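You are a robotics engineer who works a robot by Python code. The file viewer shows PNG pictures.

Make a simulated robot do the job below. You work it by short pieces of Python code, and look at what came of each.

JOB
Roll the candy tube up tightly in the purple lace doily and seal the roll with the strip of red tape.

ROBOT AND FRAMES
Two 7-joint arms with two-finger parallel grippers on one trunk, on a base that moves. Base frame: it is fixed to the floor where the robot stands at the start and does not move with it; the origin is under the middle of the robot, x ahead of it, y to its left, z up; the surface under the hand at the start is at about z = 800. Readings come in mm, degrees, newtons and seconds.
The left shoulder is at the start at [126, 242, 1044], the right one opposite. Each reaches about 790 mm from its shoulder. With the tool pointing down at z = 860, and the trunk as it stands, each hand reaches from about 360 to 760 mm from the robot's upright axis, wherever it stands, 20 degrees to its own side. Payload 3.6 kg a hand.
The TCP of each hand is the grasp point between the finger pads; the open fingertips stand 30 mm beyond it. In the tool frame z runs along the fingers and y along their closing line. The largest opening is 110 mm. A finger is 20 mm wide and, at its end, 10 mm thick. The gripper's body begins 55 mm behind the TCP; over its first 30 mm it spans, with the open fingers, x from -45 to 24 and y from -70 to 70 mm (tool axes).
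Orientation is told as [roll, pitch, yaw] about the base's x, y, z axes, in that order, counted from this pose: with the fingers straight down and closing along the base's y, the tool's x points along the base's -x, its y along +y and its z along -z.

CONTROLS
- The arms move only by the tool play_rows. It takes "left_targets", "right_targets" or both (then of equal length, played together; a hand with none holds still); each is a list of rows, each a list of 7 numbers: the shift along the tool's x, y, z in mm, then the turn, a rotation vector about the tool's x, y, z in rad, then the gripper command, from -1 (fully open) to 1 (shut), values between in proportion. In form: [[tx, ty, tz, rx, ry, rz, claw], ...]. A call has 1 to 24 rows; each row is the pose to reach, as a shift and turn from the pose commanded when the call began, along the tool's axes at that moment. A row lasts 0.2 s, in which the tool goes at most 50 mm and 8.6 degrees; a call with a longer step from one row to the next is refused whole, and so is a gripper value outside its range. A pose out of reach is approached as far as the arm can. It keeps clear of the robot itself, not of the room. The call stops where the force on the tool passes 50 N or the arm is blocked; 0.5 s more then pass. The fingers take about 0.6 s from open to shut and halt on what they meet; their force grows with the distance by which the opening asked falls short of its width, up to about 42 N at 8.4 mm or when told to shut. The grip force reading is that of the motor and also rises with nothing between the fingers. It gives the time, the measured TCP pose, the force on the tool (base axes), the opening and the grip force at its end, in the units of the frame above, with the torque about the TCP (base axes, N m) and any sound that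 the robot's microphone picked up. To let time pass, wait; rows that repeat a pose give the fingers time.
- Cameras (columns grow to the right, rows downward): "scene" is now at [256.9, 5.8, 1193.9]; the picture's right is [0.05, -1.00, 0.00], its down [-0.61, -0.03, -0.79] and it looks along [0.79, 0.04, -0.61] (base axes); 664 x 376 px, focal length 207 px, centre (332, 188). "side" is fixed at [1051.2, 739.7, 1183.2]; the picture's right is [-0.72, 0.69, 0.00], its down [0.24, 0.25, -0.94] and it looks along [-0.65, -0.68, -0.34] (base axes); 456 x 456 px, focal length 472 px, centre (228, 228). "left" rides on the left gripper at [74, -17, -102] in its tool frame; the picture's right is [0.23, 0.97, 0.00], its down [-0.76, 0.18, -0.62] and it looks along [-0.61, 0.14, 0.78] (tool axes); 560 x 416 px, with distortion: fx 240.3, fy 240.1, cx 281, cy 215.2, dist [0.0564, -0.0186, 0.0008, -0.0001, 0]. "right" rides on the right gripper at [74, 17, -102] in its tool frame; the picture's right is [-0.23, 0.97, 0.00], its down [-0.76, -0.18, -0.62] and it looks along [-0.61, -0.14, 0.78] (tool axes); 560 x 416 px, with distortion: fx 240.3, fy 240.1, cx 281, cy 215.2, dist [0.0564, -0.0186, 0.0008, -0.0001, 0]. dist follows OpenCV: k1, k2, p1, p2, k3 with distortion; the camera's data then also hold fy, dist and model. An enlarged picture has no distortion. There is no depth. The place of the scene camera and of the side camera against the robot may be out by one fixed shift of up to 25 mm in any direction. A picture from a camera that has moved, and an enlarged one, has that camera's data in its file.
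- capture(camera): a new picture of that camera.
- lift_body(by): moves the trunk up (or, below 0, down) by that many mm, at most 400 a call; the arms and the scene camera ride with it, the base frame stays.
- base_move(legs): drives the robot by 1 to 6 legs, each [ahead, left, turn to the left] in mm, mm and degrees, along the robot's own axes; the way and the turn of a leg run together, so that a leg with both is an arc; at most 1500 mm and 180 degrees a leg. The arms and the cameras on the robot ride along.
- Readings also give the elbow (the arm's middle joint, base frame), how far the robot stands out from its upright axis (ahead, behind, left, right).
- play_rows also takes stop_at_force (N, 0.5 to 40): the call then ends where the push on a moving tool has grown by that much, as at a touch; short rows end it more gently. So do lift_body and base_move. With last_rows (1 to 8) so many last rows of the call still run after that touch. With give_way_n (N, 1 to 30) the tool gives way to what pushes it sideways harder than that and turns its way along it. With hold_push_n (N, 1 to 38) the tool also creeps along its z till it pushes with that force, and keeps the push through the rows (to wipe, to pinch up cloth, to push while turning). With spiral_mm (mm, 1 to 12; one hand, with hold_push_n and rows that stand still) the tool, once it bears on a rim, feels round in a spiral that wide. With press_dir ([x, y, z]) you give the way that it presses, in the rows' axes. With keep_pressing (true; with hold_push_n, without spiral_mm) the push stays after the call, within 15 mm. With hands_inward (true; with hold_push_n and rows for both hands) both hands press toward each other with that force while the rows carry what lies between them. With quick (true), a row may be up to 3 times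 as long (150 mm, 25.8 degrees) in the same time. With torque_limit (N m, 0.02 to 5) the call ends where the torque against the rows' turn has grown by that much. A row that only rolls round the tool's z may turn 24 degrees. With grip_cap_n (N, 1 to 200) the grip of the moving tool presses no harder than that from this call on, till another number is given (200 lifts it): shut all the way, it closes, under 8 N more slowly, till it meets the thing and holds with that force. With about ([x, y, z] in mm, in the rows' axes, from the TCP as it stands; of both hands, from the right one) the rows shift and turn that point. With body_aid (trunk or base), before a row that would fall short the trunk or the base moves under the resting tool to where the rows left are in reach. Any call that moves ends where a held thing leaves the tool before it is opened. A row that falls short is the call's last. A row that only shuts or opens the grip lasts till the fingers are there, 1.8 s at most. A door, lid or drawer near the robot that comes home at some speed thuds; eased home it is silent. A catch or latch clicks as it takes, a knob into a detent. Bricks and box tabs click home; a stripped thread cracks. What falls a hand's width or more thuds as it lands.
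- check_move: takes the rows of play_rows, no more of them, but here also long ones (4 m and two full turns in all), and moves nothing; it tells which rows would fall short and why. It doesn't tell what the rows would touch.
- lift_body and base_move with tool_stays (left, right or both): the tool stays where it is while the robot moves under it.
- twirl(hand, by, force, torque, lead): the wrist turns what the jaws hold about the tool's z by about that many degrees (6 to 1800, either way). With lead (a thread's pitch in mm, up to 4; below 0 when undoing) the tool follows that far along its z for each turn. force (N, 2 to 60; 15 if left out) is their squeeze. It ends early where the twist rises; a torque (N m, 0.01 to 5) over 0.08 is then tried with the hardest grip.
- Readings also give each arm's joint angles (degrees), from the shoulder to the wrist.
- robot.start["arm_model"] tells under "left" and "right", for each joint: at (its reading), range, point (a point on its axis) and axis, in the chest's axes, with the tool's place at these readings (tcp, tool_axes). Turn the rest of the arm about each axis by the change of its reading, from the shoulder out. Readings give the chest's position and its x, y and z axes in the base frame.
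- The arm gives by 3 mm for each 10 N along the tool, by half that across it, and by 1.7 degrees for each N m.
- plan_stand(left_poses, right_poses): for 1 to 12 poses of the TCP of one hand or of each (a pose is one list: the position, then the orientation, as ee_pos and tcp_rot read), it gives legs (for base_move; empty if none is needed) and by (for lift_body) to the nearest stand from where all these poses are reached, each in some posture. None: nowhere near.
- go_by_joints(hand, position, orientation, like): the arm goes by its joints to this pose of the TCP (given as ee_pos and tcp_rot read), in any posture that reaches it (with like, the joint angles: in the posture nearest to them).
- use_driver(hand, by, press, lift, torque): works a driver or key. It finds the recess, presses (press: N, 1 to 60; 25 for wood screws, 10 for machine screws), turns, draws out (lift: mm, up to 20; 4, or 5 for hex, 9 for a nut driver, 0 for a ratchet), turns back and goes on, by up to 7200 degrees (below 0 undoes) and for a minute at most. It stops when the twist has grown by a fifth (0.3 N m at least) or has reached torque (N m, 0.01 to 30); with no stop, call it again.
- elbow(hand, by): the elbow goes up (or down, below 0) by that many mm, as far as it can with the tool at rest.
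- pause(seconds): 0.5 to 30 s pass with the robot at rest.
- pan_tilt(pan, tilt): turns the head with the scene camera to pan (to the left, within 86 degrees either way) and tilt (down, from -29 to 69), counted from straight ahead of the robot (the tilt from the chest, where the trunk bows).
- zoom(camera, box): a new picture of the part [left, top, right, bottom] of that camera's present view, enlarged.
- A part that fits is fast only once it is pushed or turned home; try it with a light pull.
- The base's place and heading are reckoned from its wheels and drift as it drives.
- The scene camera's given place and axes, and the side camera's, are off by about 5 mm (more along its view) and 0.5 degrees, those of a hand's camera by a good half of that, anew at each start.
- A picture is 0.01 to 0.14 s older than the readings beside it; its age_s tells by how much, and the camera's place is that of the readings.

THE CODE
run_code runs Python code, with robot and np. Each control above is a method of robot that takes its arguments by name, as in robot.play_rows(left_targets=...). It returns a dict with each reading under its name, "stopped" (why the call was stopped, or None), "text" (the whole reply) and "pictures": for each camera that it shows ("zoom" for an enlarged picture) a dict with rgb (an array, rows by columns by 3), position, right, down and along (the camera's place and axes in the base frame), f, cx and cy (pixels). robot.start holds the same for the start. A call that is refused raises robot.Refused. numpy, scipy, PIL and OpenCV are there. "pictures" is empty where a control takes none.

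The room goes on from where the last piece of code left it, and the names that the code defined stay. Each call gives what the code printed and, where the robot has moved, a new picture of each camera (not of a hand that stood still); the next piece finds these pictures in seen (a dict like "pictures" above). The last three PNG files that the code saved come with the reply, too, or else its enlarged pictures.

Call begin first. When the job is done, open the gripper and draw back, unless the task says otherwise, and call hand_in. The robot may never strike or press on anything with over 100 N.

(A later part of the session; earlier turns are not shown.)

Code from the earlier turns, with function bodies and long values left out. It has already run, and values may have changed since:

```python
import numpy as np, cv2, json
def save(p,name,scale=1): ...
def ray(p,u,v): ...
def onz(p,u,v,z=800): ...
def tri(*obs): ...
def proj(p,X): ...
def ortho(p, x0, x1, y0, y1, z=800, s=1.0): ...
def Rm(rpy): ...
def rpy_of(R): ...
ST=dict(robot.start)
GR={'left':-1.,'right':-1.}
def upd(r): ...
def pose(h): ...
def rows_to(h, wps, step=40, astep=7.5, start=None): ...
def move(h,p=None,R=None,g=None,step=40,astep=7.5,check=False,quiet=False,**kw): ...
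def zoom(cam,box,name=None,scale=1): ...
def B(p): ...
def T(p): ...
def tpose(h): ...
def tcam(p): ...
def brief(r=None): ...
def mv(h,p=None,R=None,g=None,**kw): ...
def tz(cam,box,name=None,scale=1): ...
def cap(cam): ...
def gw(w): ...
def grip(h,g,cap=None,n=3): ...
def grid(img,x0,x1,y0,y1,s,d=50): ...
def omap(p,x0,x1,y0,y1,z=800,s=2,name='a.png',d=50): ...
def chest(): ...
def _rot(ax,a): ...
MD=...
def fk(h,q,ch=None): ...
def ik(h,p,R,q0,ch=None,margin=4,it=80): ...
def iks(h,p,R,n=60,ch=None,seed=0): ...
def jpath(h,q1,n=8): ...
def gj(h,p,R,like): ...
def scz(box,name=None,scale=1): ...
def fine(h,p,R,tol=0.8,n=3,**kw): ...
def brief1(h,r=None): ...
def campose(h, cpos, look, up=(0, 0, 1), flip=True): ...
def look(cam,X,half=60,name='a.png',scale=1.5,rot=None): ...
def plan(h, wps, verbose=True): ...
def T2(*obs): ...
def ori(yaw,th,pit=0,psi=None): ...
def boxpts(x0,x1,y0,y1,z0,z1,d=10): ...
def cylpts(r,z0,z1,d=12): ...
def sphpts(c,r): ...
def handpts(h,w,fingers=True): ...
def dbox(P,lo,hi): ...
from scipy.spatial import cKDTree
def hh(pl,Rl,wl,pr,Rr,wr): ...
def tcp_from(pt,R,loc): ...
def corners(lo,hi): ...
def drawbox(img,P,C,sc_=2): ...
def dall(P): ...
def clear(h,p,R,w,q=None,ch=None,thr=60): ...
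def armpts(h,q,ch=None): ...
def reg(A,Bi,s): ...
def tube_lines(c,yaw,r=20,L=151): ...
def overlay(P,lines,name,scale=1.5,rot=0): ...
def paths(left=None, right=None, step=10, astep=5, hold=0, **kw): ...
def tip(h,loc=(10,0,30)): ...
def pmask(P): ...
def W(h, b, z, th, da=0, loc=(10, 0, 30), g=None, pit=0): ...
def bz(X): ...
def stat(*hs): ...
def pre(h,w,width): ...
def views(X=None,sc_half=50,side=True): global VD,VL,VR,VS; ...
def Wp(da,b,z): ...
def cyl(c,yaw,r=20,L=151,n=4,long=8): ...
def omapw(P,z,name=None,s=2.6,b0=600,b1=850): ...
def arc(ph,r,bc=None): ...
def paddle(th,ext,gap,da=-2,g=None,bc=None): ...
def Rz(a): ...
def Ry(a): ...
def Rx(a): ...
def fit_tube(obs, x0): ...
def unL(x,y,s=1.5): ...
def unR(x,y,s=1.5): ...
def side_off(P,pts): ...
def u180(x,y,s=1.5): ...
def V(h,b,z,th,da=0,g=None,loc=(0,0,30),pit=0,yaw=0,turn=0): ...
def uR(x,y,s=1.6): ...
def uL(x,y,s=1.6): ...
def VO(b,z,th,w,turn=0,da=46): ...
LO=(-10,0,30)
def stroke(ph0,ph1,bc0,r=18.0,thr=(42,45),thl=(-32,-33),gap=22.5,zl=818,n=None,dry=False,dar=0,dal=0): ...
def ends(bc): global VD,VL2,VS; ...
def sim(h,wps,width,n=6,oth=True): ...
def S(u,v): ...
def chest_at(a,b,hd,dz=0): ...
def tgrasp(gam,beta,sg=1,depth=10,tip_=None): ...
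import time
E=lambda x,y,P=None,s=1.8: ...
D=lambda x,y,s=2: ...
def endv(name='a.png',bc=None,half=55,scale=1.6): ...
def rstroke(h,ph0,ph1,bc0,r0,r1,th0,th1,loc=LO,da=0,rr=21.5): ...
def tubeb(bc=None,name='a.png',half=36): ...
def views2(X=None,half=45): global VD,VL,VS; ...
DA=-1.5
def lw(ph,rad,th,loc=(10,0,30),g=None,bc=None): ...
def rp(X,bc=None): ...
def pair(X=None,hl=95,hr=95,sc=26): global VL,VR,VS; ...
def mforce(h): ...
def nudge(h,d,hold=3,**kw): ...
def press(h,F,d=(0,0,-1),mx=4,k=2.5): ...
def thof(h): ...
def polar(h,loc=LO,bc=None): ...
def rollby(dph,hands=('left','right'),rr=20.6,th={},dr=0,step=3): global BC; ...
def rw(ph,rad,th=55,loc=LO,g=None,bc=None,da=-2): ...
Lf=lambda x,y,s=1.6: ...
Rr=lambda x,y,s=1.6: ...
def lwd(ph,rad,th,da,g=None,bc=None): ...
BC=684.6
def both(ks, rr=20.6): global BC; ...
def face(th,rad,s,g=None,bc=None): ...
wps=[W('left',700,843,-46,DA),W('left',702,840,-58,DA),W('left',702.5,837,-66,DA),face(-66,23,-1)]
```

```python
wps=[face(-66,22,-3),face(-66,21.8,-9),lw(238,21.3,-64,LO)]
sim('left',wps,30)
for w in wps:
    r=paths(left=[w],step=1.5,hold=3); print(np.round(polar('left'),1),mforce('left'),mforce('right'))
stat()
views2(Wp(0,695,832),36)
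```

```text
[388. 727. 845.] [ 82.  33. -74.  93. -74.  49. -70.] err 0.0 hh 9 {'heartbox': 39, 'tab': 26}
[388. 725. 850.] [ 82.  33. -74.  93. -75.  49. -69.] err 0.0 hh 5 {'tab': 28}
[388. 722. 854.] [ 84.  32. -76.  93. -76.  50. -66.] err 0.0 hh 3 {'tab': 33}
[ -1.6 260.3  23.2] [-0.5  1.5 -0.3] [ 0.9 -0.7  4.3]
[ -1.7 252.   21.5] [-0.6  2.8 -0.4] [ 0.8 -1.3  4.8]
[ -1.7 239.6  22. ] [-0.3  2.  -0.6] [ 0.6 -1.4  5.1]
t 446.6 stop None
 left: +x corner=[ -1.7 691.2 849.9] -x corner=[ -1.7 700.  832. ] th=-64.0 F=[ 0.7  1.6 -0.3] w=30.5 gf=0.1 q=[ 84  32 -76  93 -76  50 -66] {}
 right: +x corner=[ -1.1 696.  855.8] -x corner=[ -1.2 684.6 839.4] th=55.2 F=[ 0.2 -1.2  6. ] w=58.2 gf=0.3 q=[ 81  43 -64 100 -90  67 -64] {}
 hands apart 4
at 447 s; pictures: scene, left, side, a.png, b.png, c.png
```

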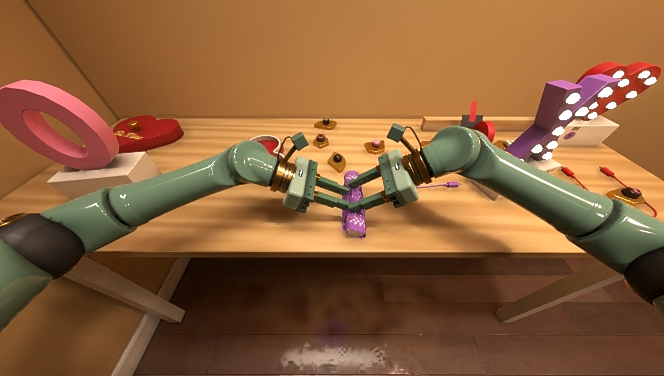

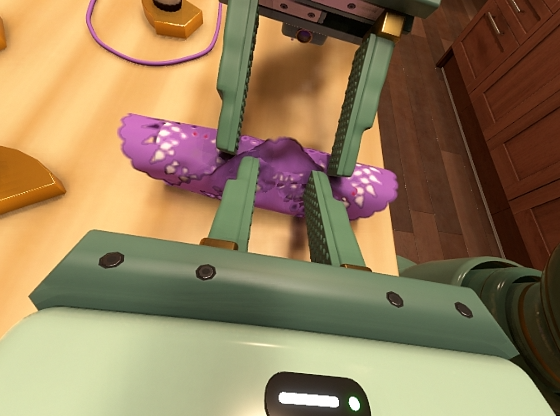

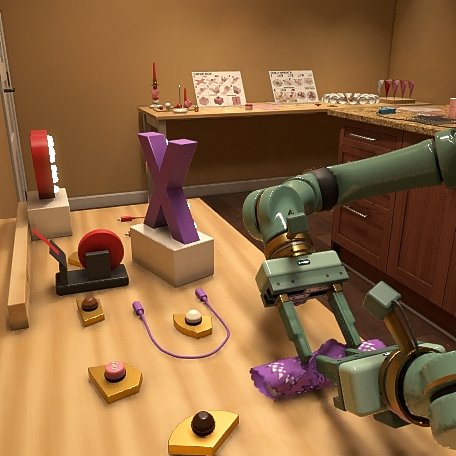

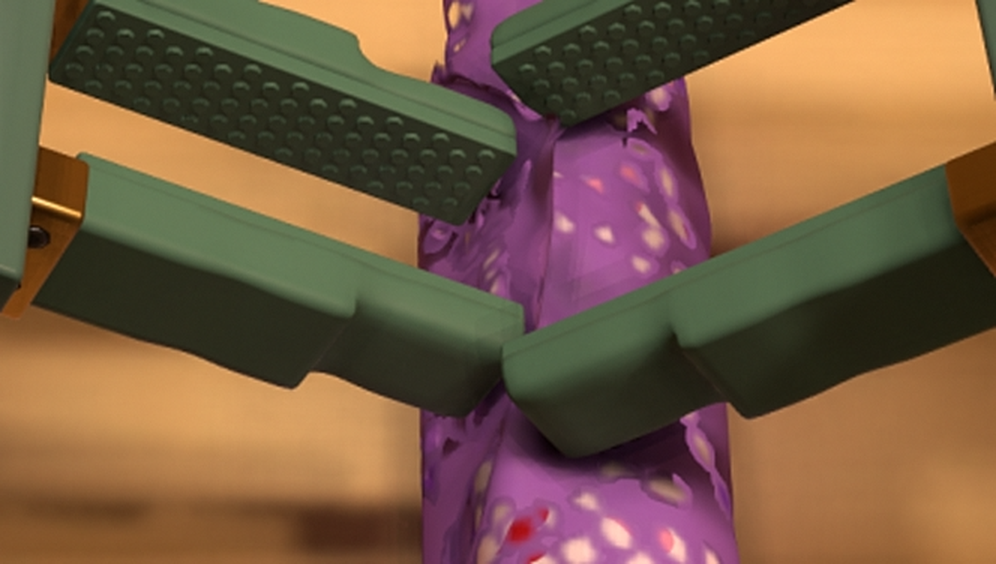

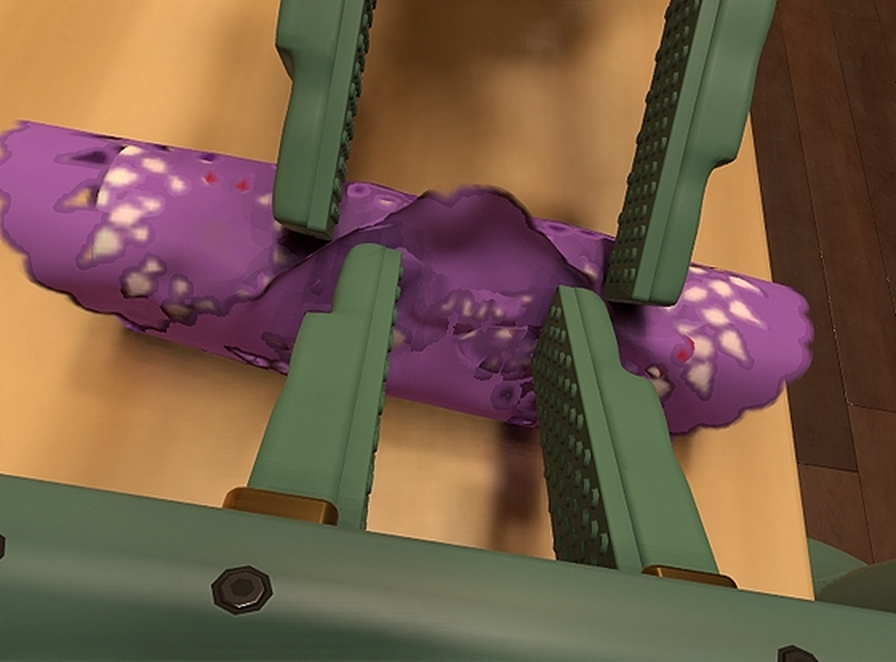

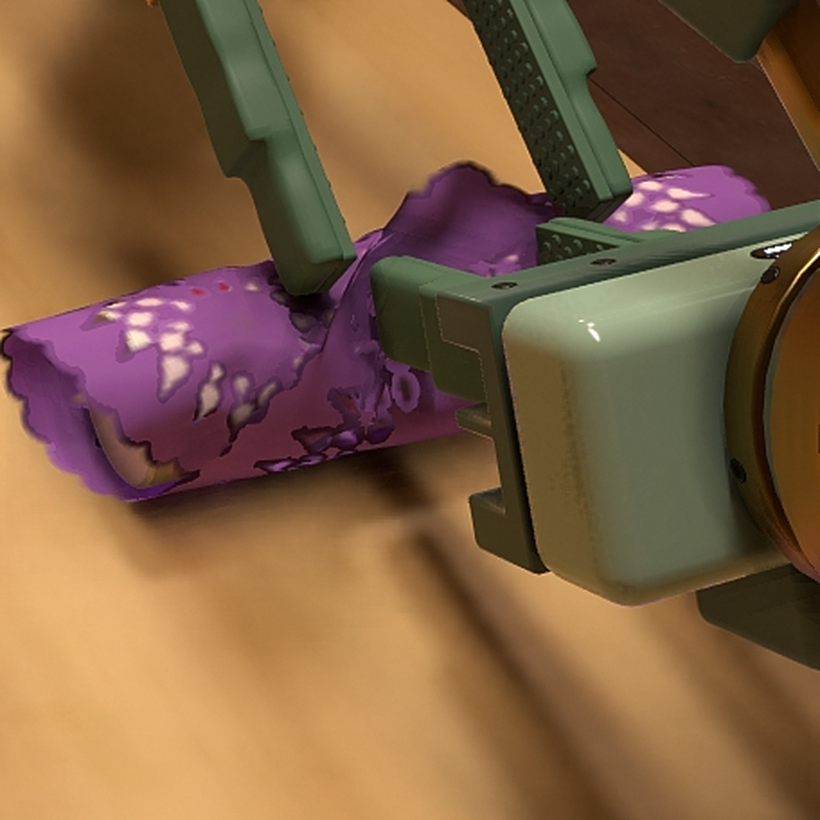

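```python
for w in [lw(231,21.2,-62,LO),lw(223,21.0,-60,LO)]:
    r=paths(left=[w],step=1.5,hold=3); print(np.round(polar('left'),1),mforce('left'),mforce('right'))
stat()
VS=look('scene',Wp(0,690,832),36,'a.png',1.5)
VR=look('right',Wp(0,688,838),95,'b.png',1.7,rot=180)
VL=look('left',Wp(0,688,838),120,'c.png',1.7,rot=0)
```

```text
[ -0.5 233.   21.7] [ 0.1  3.8 -0.2] [ 0.4 -2.9  4.8]
[ -2.4 220.1  19.9] [-0.1  3.6 -0.3] [ 0.3 -2.9  5.1]
t 449.4 stop None
 left: +x corner=[ -2.4 683.9 853.4] -x corner=[ -2.4 693.8 836. ] th=-60.2 F=[-0.3  3.9 -1. ] w=30.5 gf=0.1 q=[ 89  31 -80  94 -79  50 -60] {}
 right: +x corner=[ -1.  694.6 856. ] -x corner=[ -1.2 683.2 839.6] th=55.1 F=[ 1.1 -3.2  4.6] w=58.2 gf=0.3 q=[ 81  43 -64  99 -90  67 -65] {}
 hands apart 3
at 449 s; pictures: scene, left, side, a.png, b.png, c.png
```

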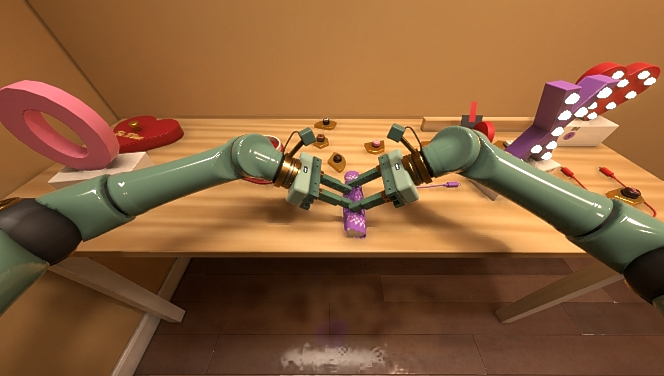

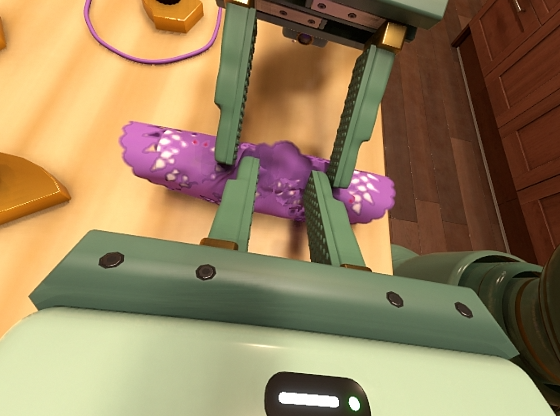

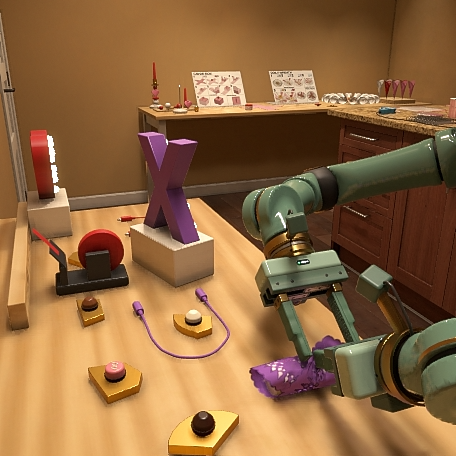

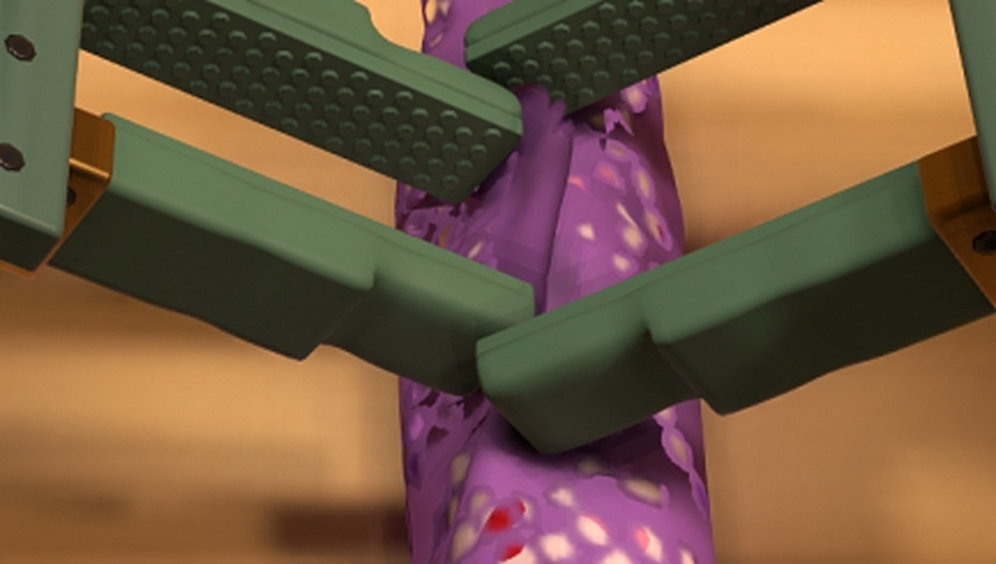

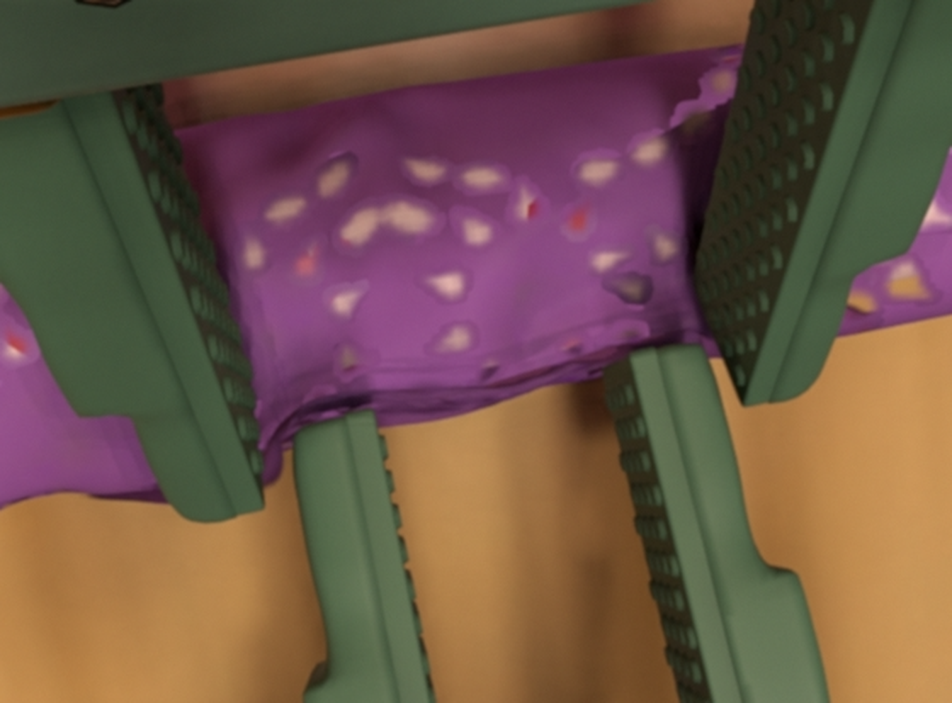

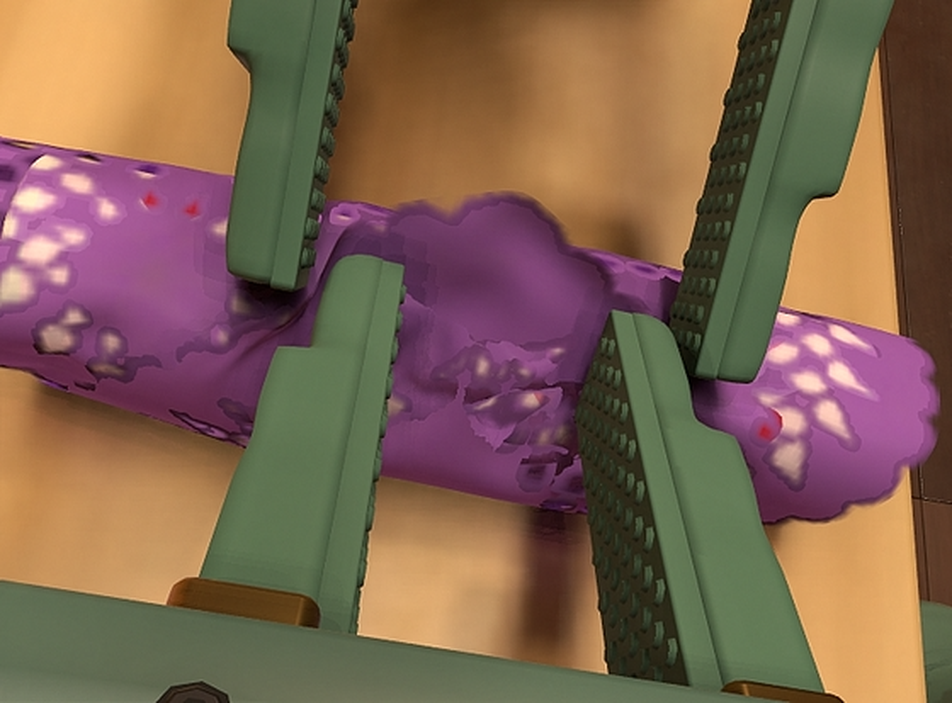

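```python
BC=680.3
print(np.round(polar('left'),1),np.round(polar('right'),1))
rollby(-18,th={'left':-56})
rollby(-18,th={'left':-52})
stat()
VS=tubeb(name='a.png')
VR=look('right',Wp(0,BC,838),95,'b.png',1.7,rot=180)
VL=look('left',Wp(0,BC,838),120,'c.png',1.7,rot=0)
```

```text
[ -2.4 221.6  20.4] [ -1.2 188.6  19.1]
left [ -2.7 202.1  20.9] [1.1 3.5 0.4]
right [ -0.5 172.6  19.7] [-0.8 -3.1  4.8]
BC 673.828319133605
left [ -1.5 187.7  21.1] [0.  1.9 0.5]
right [ -1.3 153.3  19.5] [ 0.1 -2.5  7.7]
BC 667.35663826721
t 454.0 stop None
 left: +x corner=[ -1.6 657.9 857.5] -x corner=[ -1.5 670.2 841.7] th=-52.2 F=[0.5 2.2 1.3] w=30.4 gf=0.0 q=[ 97  25 -85  92 -85  52 -51] {}
 right: +x corner=[ -1.4 670.  854.6] -x corner=[ -1.3 658.6 838.2] th=55.1 F=[ 0.2 -3.7  7.6] w=58.3 gf=0.7 q=[ 80  46 -64  99 -87  69 -70] {}
 hands apart 4
at 454 s; pictures: scene, right, left, side, a.png, b.png, c.png
```

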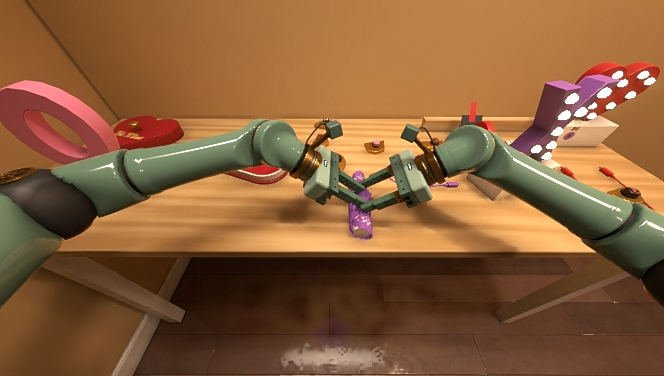

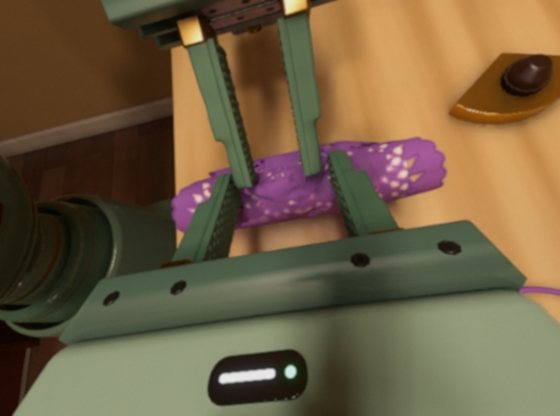

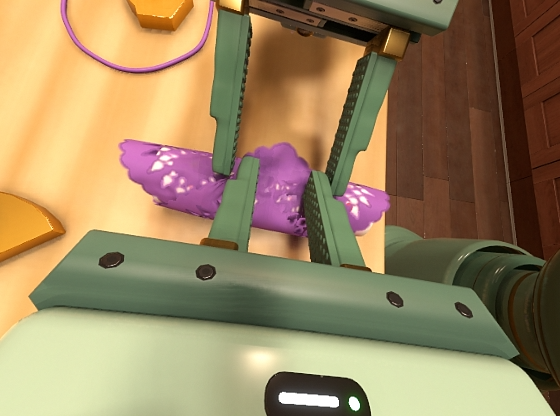

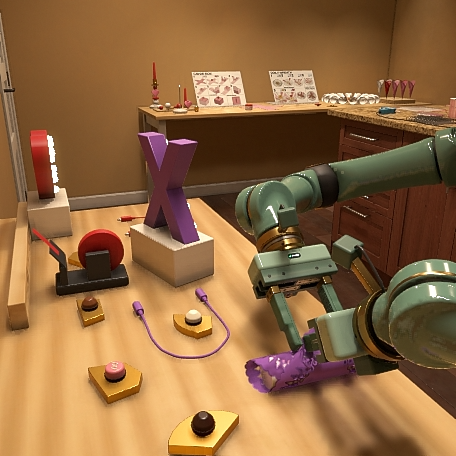

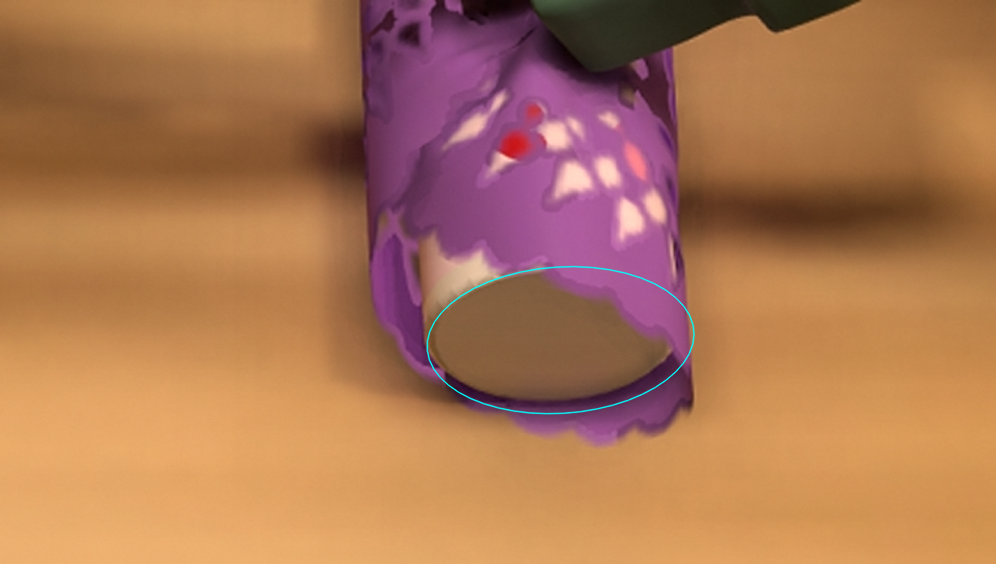

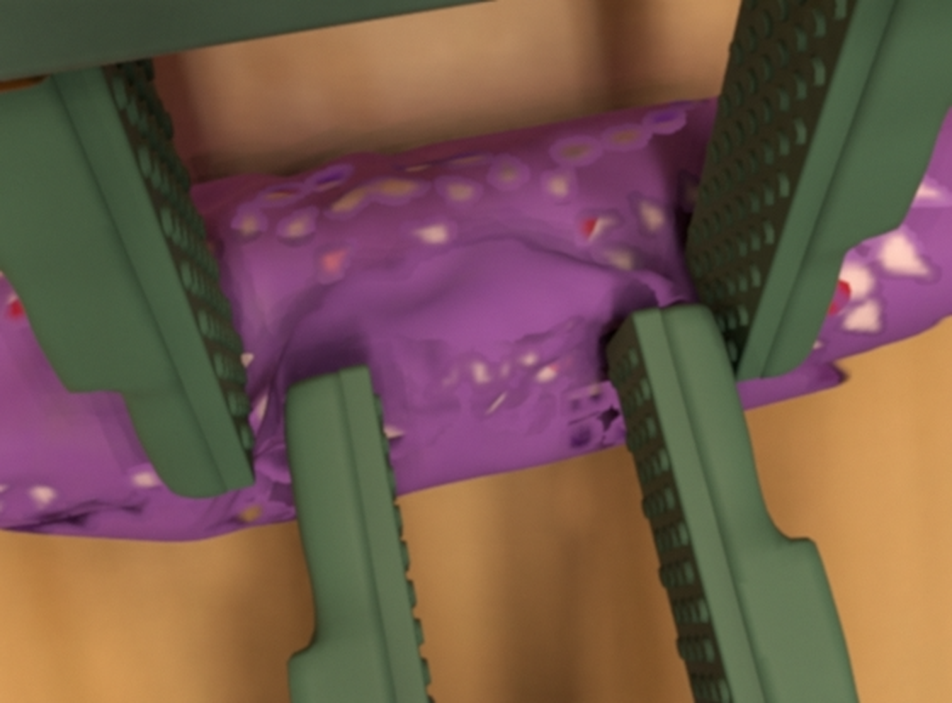

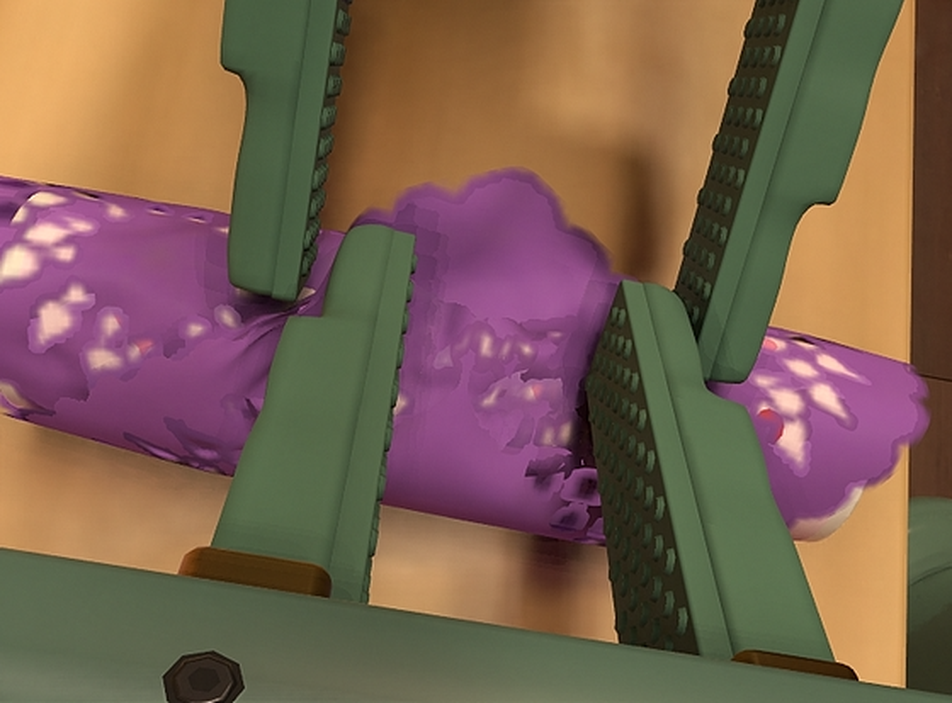

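```python
BC=668.8
press('left',6,mx=5)
print(np.round(polar('left'),1),mforce('left'))
if mforce('left')[2]>4:
    q=bz(tip('right',LO))
    r=paths(right=[W('right',q[1]-5,q[2]+4,55,q[0],LO)],step=2)
    r=paths(right=[W('right',q[1]-45,q[2]+35,55,q[0],LO)],step=8,hold=1)
    r=upd(robot.pause(seconds=0.5)); print(np.round(polar('left'),1),mforce('left'))
stat()
VS=look('scene',Wp(-10,BC,830),50,'a.png',1.5)
VR=look('right',Wp(0,BC,838),95,'b.png',1.7,rot=180)
VL=look('left',Wp(0,BC,838),170,'c.png',1.7,rot=0)
```

```text
press 1.2 [ -1.3 669.9 841.4] [-0.4  2.6  2.3]
  press 2.4 [ -2.7 668.1 840.1] [-1.   3.1  4.3]
  press 3.1 [ -2.7 668.6 839.9] [-0.6  2.3  5. ]
  press 3.5 [ -2.7 668.6 839.9] [-0.5  2.   4.7]
  press 4.0 [ -3.3 668.7 839.3] [-0.6  1.7  4.6]
  press 4.6 [ -3.4 669.1 838.8] [-0.6  2.   6.1]
[ -3.4 180.9  18. ] [-0.6  2.   6.1]
[ -2.1 179.7  18.2] [-1.3  0.8  5.8]
t 463.2 stop None
 left: +x corner=[ -2.2 656.5 854.8] -x corner=[ -2.1 668.7 839. ] th=-52.4 F=[-0.3  2.2  4.8] w=30.5 gf=0.0 q=[ 96  25 -85  92 -85  52 -51] {}
 right: +x corner=[ -1.7 625.9 889.2] -x corner=[ -1.8 614.4 872.8] th=54.8 F=[ 0.6  0.2 -0.2] w=58.2 gf=0.0 q=[ 82  52 -61  99 -83  76 -74] {}
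 hands apart 45
at 463 s; pictures: scene, right, side, a.png, b.png, c.png
```

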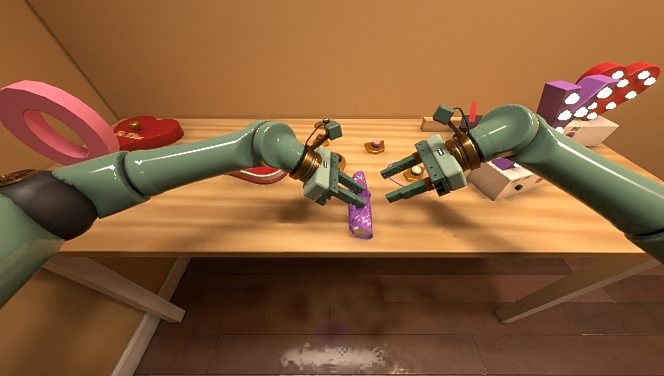

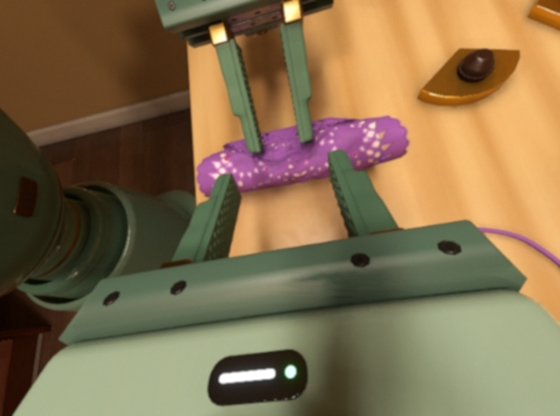

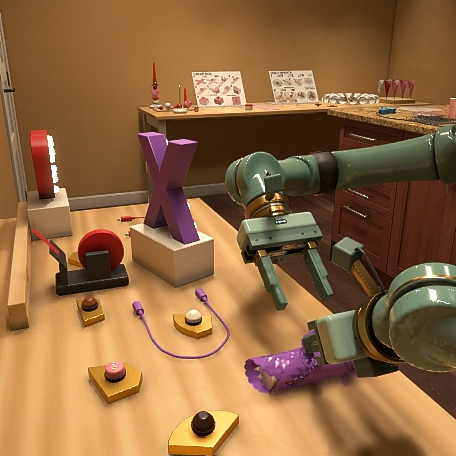

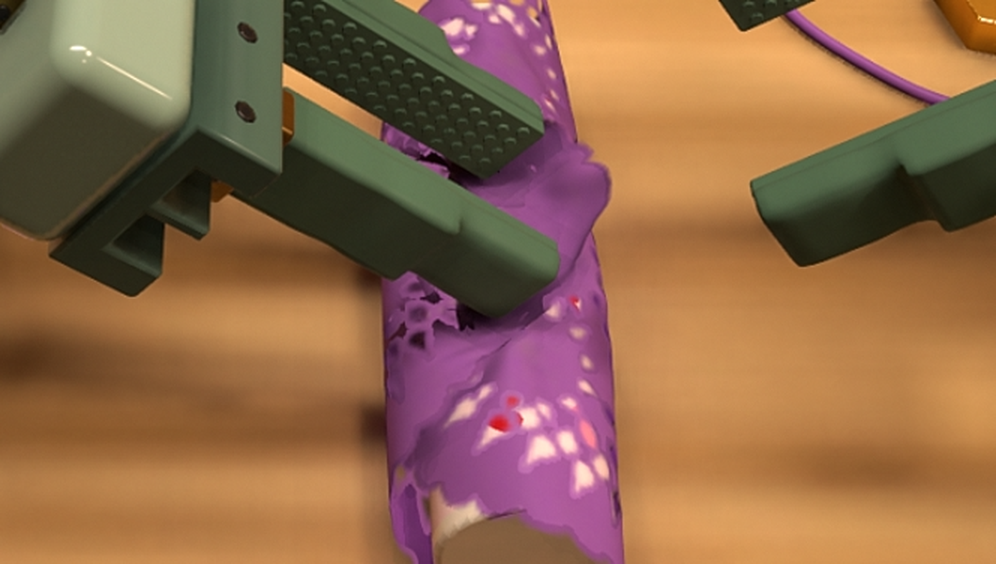

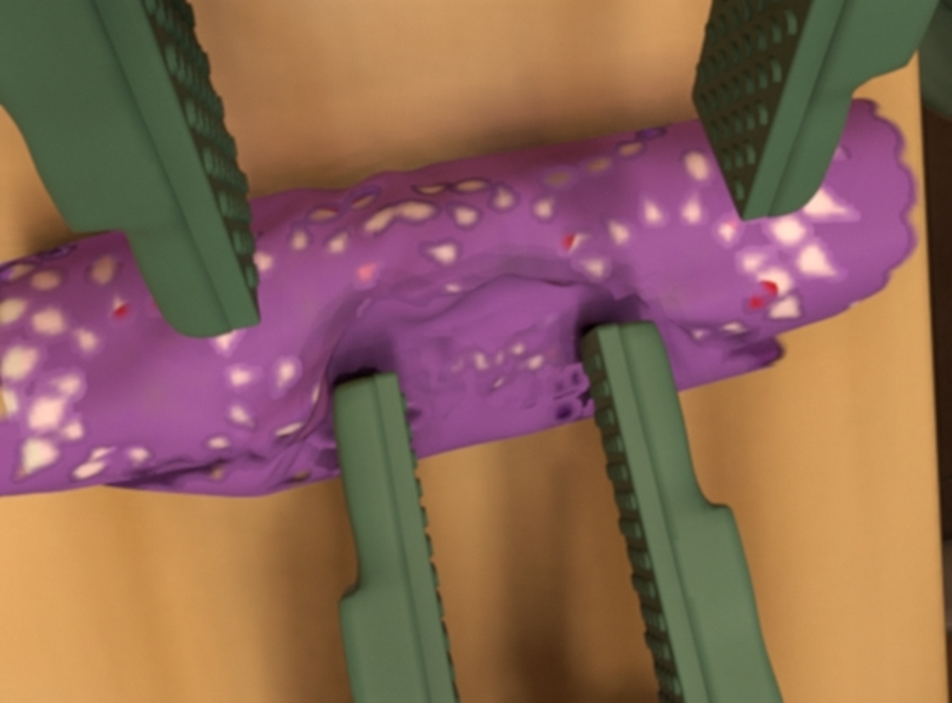

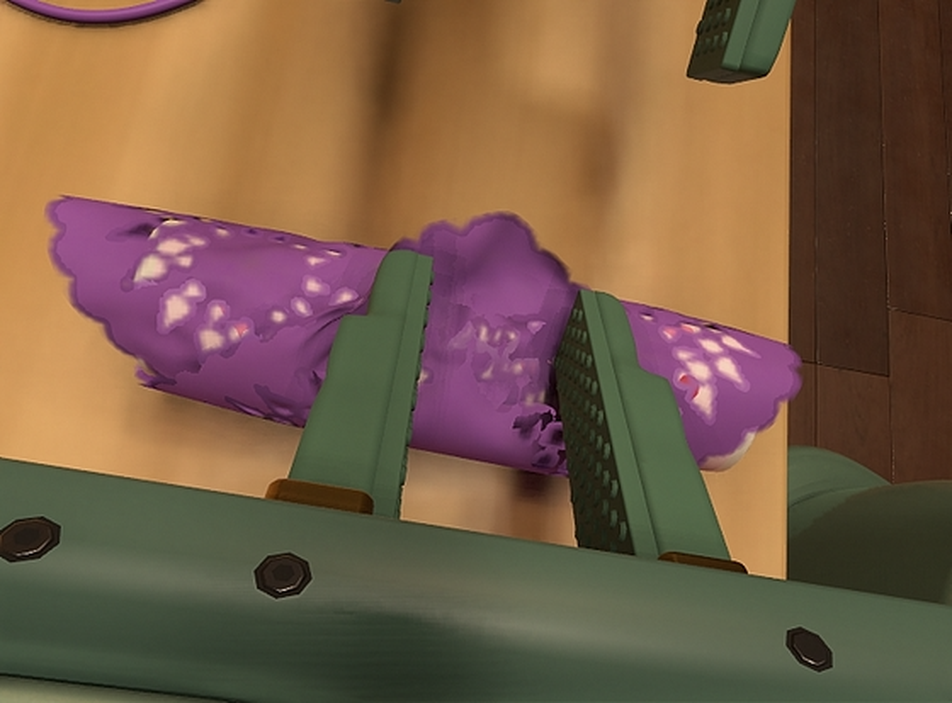

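```python
CH0=chest(); print(CH0[0],ST['robot x, y, heading'])
pinL=tpose('left'); qLn=np.array(ST['left_joint angles']); qRn=np.array(ST['right_joint angles'])
t0=time.time()
for a,b,hd in [(0,560,20),(0,540,28),(20,560,30),(-10,520,25),(20,520,20)]:
    ch=chest_at(a,b,hd); qL,e=ik('left',pinL[0],pinL[1],qLn,ch)
    print((a,b,hd),'left',qL.round(),round(e,3),clear('left',*pinL,30,qL,ch))
    for gam in(15,25,37):
      for sg in(1,-1):
        p,R=tgrasp(gam,0,sg); out=[]
        for mg,q,el in iks('right',p,R,10,ch):
            c=clear('right',p,R,30,q,ch,thr=999); out.append((int(min(c['Xlet'],c['Xbox'])),int(mg),q.round().astype(int).tolist(),el.round().astype(int).tolist()))
        out.sort(key=lambda o:-min(o[0]/2,o[1])); print('   ',gam,sg,out[:2])
print(time.time()-t0)
```

```text
[ -62.9  736.7 1044.9] [125.3, 743.5, -22.3]
(0, 560, 20) left [ 95.  37. -86. 119. -84.  55. -56.] 0.0 {'tab': 52}
    15 1 []
    15 -1 []
    25 1 [(16, 28, [125, 5, 108, 50, 17, 121, 17], [500, 426, 1124]), (4, 27, [118, 4, 92, 50, -58, -132, -77], [506, 434, 1096])]
    25 -1 [(15, 28, [124, 5, 106, 50, -78, -122, 100], [501, 427, 1121]), (24, 6, [-37, 141, 20, 50, -72, 110, -118], [473, 276, 1159])]
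    37 1 [(42, 18, [-29, 128, 31, 70, -86, 95, 83], [439, 214, 1163]), (41, 18, [115, -5, 85, 70, -52, -122, -94], [495, 481, 1084])]
    37 -1 [(42, 18, [117, -5, 87, 70, -56, -120, 85], [494, 481, 1091]), (45, 18, [120, -5, 93, 70, -64, -114, 83], [491, 480, 1107])]
(0, 540, 28) left [ 95.  27. -86. 109. -80.  61. -66.] 0.0 {'tab': 52}
    15 1 [(2, 13, [133, 23, 133, 41, -17, 124, 26], [522, 384, 1142]), (0, 29, [128, 20, 118, 41, -5, 131, 16], [527, 402, 1126])]
    15 -1 [(0, 31, [127, 19, 115, 41, -87, -132, 111], [528, 404, 1122]), (-3, 10, [-39, 137, 11, 41, -76, 126, -132], [509, 300, 1142])]
    25 1 [(33, 32, [129, 10, 108, 60, 16, 114, 16], [515, 450, 1143]), (23, 31, [119, 8, 90, 60, -61, -130, -85], [524, 464, 1098])]
    25 -1 [(30, 31, [125, 9, 100, 60, -78, -120, 92], [519, 458, 1125]), (27, 31, [122, 8, 95, 60, -69, -125, 93], [522, 462, 1112])]
    37 1 [(50, 24, [116, 1, 84, 78, -55, -121, -100], [514, 502, 1088]), (36, 17, [-14, 117, 21, 78, 146, -99, -34], [444, 194, 1153])]
    37 -1 [(54, 23, [123, 1, 94, 78, -70, -110, 75], [507, 499, 1121]), (52, 23, [120, 1, 90, 78, -64, -114, 77], [510, 501, 1108])]
(20, 560, 30) left [ 95.  24. -87. 112. -83.  58. -61.] 0.0 {'tab': 52}
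    15 1 [(25, 34, [131, 19, 113, 53, -1, 123, 13], [546, 440, 1141]), (24, 37, [128, 18, 108, 53, 2, 127, 9], [549, 446, 1131])]
    15 -1 [(23, 35, [126, 18, 105, 53, -83, -129, 99], [551, 450, 1125]), (20, 29, [123, 17, 99, 53, -73, -134, 100], [554, 455, 1110])]
    25 1 [(50, 33, [130, 11, 104, 68, 18, 112, 9], [538, 481, 1148]), (43, 32, [119, 10, 88, 68, -63, -128, -94], [549, 494, 1098])]
    25 -1 [(47, 32, [125, 10, 96, 68, -77, -119, 83], [544, 490, 1124]), (45, 32, [121, 10, 92, 68, -69, -124, 84], [547, 492, 1110])]
    37 1 [(64, 26, [116, 4, 83, 84, -57, -120, -107], [540, 525, 1090]), (14, 23, [1, 106, 16, 84, 141, -109, -27], [447, 185, 1120])]
    37 -1 [(65, 26, [119, 4, 86, 84, -62, -116, 71], [538, 525, 1102]), (66, 26, [120, 4, 88, 84, -64, -114, 70], [537, 525, 1108])]
(-10, 520, 25) left [ 95.  33. -85. 110. -79.  63. -70.] 0.0 {'tab': 52}
    15 1 [(-19, 5, [128, 23, 142, 28, -25, 134, 27], [511, 347, 1116]), (-33, 17, [120, 18, 107, 28, -62, -146, -52], [516, 367, 1095])]
    15 -1 [(-20, 4, [-50, 143, 24, 28, -86, 136, -138], [507, 299, 1112]), (-24, 4, [128, 39, -143, 28, -99, 140, -138], [507, 293, 1106])]
    25 1 [(3, 27, [119, 5, 92, 54, -59, -132, -77], [506, 434, 1097]), (2, 4, [-44, 127, 51, 54, 160, -122, -28], [479, 224, 1123])]
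    25 -1 [(29, 10, [-34, 137, 20, 54, -75, 109, -112], [476, 253, 1163]), (10, 28, [124, 6, 102, 54, -74, -123, 100], [502, 429, 1119])]
    37 1 [(41, 22, [-25, 125, 29, 73, -89, 96, 87], [446, 193, 1161]), (34, 19, [116, -4, 85, 73, -53, -122, -93], [493, 479, 1085])]
    37 -1 [(38, 19, [121, -4, 93, 73, -66, -113, 83], [488, 477, 1112]), (37, 19, [120, -4, 92, 73, -64, -114, 83], [489, 477, 1107])]
(20, 520, 20) left [ 93.  45. -85. 123. -81.  58. -63.] 0.001 {'tab': 52}
    15 1 [(-8, 15, [130, 9, 131, 43, -10, 127, 26], [518, 371, 1139]), (-24, 20, [120, 4, 102, 43, -60, -144, -60], [525, 396, 1100])]
    15 -1 [(-3, 4, [-46, 143, 34, 43, -89, 130, -124], [510, 257, 1133]), (-4, 4, [133, 38, -143, 43, -91, 131, -124], [511, 255, 1130])]
    25 1 [(11, 18, [126, -4, 107, 62, 20, 119, 16], [506, 436, 1132]), (11, 4, [-43, 131, 50, 62, 160, -118, -25], [487, 199, 1133])]
    25 -1 [(10, 18, [137, 49, -129, 62, -101, 119, -105], [487, 199, 1132]), (9, 18, [125, -5, 104, 62, -76, -121, 97], [507, 438, 1125])]
    37 1 [(46, 18, [-27, 129, 32, 79, -87, 93, 92], [455, 174, 1170]), (52, 12, [-25, 131, 27, 79, 151, -90, -35], [454, 181, 1181])]
    37 -1 [(62, 11, [-22, 136, 19, 79, -73, 85, -89], [452, 196, 1199]), (32, 9, [122, -13, 94, 79, -66, -113, 82], [492, 482, 1112])]
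9.023992776870728
at 463 s; pictures: none, as the robot has not moved
```

```python
def marg(h,q): m=MD[h]; return float(np.minimum(q-m['rng'][:,0],m['rng'][:,1]-q).min())
seeds=[np.array(s,float) for s in([-22,136,19,79,-73,85,-89],[-25,128,30,75,-86,95,-95],[-15,130,12,75,-70,90,-90],[-30,132,25,70,-78,95,-100])]
rows=[]
for a in(-20,0,20):
  for b in(500,540,580,620):
    for hd in(15,22,30):
        ch=chest_at(a,b,hd); best=None
        p,R=tgrasp(33,0,-1)
        for s in seeds:
            q,e=ik('right',p,R,s,ch)
            if e>2e-3: continue
            c=clear('right',p,R,30,q,ch,thr=999); sc=min(c['Xlet']/3,marg('right',q))
            if best is None or sc>best[0]: best=(sc,c['Xlet'],round(marg('right',q)),q.round().astype(int).tolist())
        if best: rows.append((round(best[0],1),(a,b,hd))+best[1:])
for r_ in sorted(rows,reverse=True)[:16]: print(r_)
```

```text
(18.3, (0, 500, 30), 55, 19, [-13, 128, 7, 76, -74, 91, -95])
(17.8, (-20, 500, 30), 54, 18, [-19, 129, 11, 68, -74, 94, -99])
(17.0, (20, 500, 30), 51, 20, [-8, 127, 4, 82, -76, 90, -91])
(16.3, (20, 540, 22), 49, 18, [-23, 129, 22, 75, -81, 95, -96])
(16.3, (20, 500, 22), 49, 17, [-27, 130, 30, 76, -84, 97, -90])
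(16.0, (20, 580, 22), 48, 16, [-19, 131, 11, 72, -73, 92, -103])
(16.0, (0, 540, 30), 48, 22, [-10, 125, 3, 74, -77, 93, -100])
(16.0, (-20, 540, 30), 48, 20, [-17, 127, 6, 66, -74, 95, -105])
(15.0, (0, 540, 22), 45, 17, [-29, 130, 29, 67, -84, 99, -100])
(14.7, (20, 540, 30), 44, 23, [-4, 124, 0, 80, -79, 93, -97])
(14.6, (0, 580, 22), 47, 15, [-25, 132, 14, 64, -73, 95, -107])
(13.8, (0, 500, 22), 47, 14, [-31, 133, 31, 69, -82, 98, -94])
(13.7, (-20, 540, 22), 41, 14, [-34, 133, 30, 59, -82, 101, -105])
(13.0, (20, 620, 22), 39, 19, [-17, 128, 8, 68, -74, 94, -109])
(13.0, (0, 620, 22), 39, 16, [-24, 131, 11, 60, -72, 96, -114])
(13.0, (0, 580, 30), 39, 25, [-8, 122, 0, 70, -79, 96, -107])
at 463 s; pictures: none, as the robot has not moved
```

```python
BT=(0,530,26); chT=chest_at(*BT)
pG,RG=tgrasp(33,0,-1); qG,e=ik('right',pG,RG,[-18,128,14,73,-77,94,-98],chT); print(qG.round(),e,clear('right',pG,RG,30,qG,chT,thr=99))
q=qG.copy(); route=[pG+[0,0,60],np.array([690,380,1060.]),np.array([620,470,1100.]),np.array([540,500,1130.])]
pp=pG
for P in route:
    for t in(.33,.66,1):
        q,e=ik('right',pp+(P-pp)*t,RG,q,chT)
    pp=P; print(P.round(),q.round(),round(e,3),clear('right',P,RG,30,q,chT,thr=120),round(hh(*pinL,30,P,RG,30)))
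qC=q.copy()
for t in np.linspace(0,1,6):
    bp=np.array([-172.6,734,0.5])*(1-t)+np.array(BT)*t; ch=chest_at(*bp); p,R,pts,_=fk('right',qC,ch)
    qL,e=ik('left',pinL[0],pinL[1],qLn,ch)
    AL=armpts('left',qL,ch); AR=np.vstack([armpts('right',qC,ch)[:,:3],handpts('right',30)@R.T+p])
    print(bp.round(),p.round(),'el',pts[3].round(),clear('right',p,R,30,qC,ch,thr=150),round(hh(*pinL,30,p,R,30)),'toLarm',round((cKDTree(AR).query(AL[:,:3])[0]-AL[:,3]).min()),qL.round())
print('joint path')
for t in np.linspace(0,1,9):
    q=qRn+(qC-qRn)*t; p,R,pts,_=fk('right',q); print(q.round(),p.round(),'el',pts[3].round(),clear('right',p,R,58,q,thr=120),round(hh(*pinL,30,p,R,58)))
```

```text
[-20. 129.  14.  71. -77.  94. -99.] 2.95350375494558e-06 {'disp': 22, 'rail': 51, 'Xlet': 52}
[717. 299. 998.] [ -16.  133.   13.   66.  -77.  104. -106.] 0.0 {'disp': 82, 'rail': 111, 'Xlet': 64} 446
[ 690.  380. 1060.] [-12. 142.  17.  70. -74. 110. -99.] 0.0 {'Xlet': 77} 386
[ 620.  470. 1100.] [ -9. 143.  33.  82. -79. 115. -81.] 0.0 {'Xlet': 88} 292
[ 540.  500. 1130.] [ -1. 143.  40.  94. -76. 117. -69.] 0.0 {'Xlet': 104} 236
[-173.  734.    0.] [ 302.  474. 1130.] el [  65.  323. 1278.] {} 256 toLarm 323 [ 96.  25. -85.  91. -85.  52. -51.]
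[-138.  693.    6.] [ 358.  477. 1130.] el [ 135.  305. 1278.] {'Xlet': 131} 237 toLarm 314 [ 96.  26. -85.  97. -85.  52. -52.]
[-104.  652.   11.] [ 409.  481. 1130.] el [ 203.  290. 1278.] {'Xlet': 117} 226 toLarm 308 [ 96.  27. -86. 102. -85.  53. -53.]
[-69. 612.  16.] [ 457.  486. 1130.] el [ 268.  278. 1278.] {'Xlet': 109} 223 toLarm 307 [ 95.  29. -86. 106. -84.  55. -56.]
[-35. 571.  21.] [ 501.  493. 1130.] el [ 331.  268. 1278.] {'Xlet': 119} 227 toLarm 311 [ 95.  30. -86. 109. -82.  58. -61.]
[  0. 530.  26.] [ 540.  500. 1130.] el [ 391.  261. 1278.] {'Xlet': 104} 236 toLarm 318 [ 95.  32. -86. 112. -80.  61. -67.]
joint path
[ 82.  52. -61.  99. -83.  76. -74.] [387. 596. 900.] el [160. 268. 961.] {'choc2': 83, 'cable': 69, 'Xbox': 114, 'Xlet': 42, 'tab': 87} 45
[ 72.  63. -48.  99. -82.  81. -74.] [386. 495. 900.] el [103. 228. 961.] {'choc2': 69, 'cable': 58, 'Xbox': 74, 'Xlet': 16, 'tab': 82} 130
[ 62.  74. -36.  98. -81.  86. -73.] [366. 401. 913.] el [ 47. 200. 983.] {'choc2': 110, 'cable': 71, 'Xbox': 50, 'Xlet': 11, 'tab': 93} 220
[ 51.  86. -23.  97. -81.  91. -72.] [337. 328. 945.] el [   2.  185. 1025.] {'Xbox': 62, 'Xlet': 53} 298
[ 41.  97. -11.  96. -80.  96. -72.] [310. 288. 994.] el [ -27.  185. 1082.] {'Xlet': 97} 354
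[ 30. 109.   2.  96. -79. 101. -71.] [ 295.  285. 1050.] el [ -33.  200. 1144.] {'Xlet': 115} 382
[ 20. 120.  15.  95. -78. 107. -71.] [ 294.  320. 1099.] el [ -18.  229. 1203.] {'Xlet': 106} 372
[  9. 132.  27.  94. -77. 112. -70.] [ 300.  386. 1128.] el [  17.  271. 1250.] {'Xlet': 106} 323
[ -1. 143.  40.  94. -76. 117. -69.] [ 302.  474. 1130.] el [  65.  323. 1278.] {} 257
at 463 s; pictures: none, as the robot has not moved
```

```python
def keep(h,F,n=4):
    p,R=tpose(h); d=R.T@np.array([0,0,-1.])
    r=upd(robot.play_rows(**{h+'_targets':[[0,0,0,0,0,0,GR[h]]]*n},hold_push_n=F,press_dir=[float(x) for x in d],keep_pressing=True))
    return r
r=keep('left',7); print(r['text'][:900]); print(np.round(polar('left'),1),T(ST['left_force']))
wps=[(np.array([340,575,970.]),ori(-90,40),gw(30)),(np.array([270,520,1050.]),ori(-90,10),gw(30))]
sim('right',wps,58)
```

```text
time_s: 464.2
left_ee_pos: [623.4, 482.4, 865.1]
left_tcp_rot: [-0.2, 52.5, 66.3]
left_force: [-0.4, 1.4, 6.6]
left_mean force: [-0.66, 0.85, 6.54]
left_still pressing with: 7
left_wrist_torque: [-0.08, 0.02, -0.05]
left_grip_width: 30.4
left_grip_force: 0.2
left_joint angles: [96.4, 25.3, -84.7, 91.6, -85.1, 52.2, -51.3]
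left_elbow: [644.9, 910.4, 984.5]
right_ee_pos: [588.0, 399.0, 898.3]
right_tcp_rot: [-0.2, 54.8, -113.2]
right_force: [0.3, -0.3, -0.8]
right_mean force: [0.06, 0.18, 0.03]
right_wrist_torque: [0.02, -0.03, 0.05]
right_grip_width: 58.2
right_grip_force: 0.1
right_joint angles: [82.5, 51.5, -60.9, 99.2, -83.4, 75.5, -74.1]
right_elbow: [249.5, 184.3, 961.5]
left joints allow a turn about the tool's z of: [120.0, -300.0]
trunk travel left (down, up): [-158.0, 606.0]
robot x, y, heading: [125.3, 743.5, -22.3]
stands out: [620.0, 303.0, 414.0, 546.0]
chest position: [227.4
[ -2.1 179.2  18.1] [-0.9  1.1  6.6]
[340. 575. 970.] [ 98.  56. -64. 110. -92.  91. -62.] err 0.0 hh 54 {}
[ 270.  520. 1050.] [ 128.   55.  -75.  116. -107.  129.  -68.] err 0.0 hh 120 {}
at 464 s; pictures: scene, side
```

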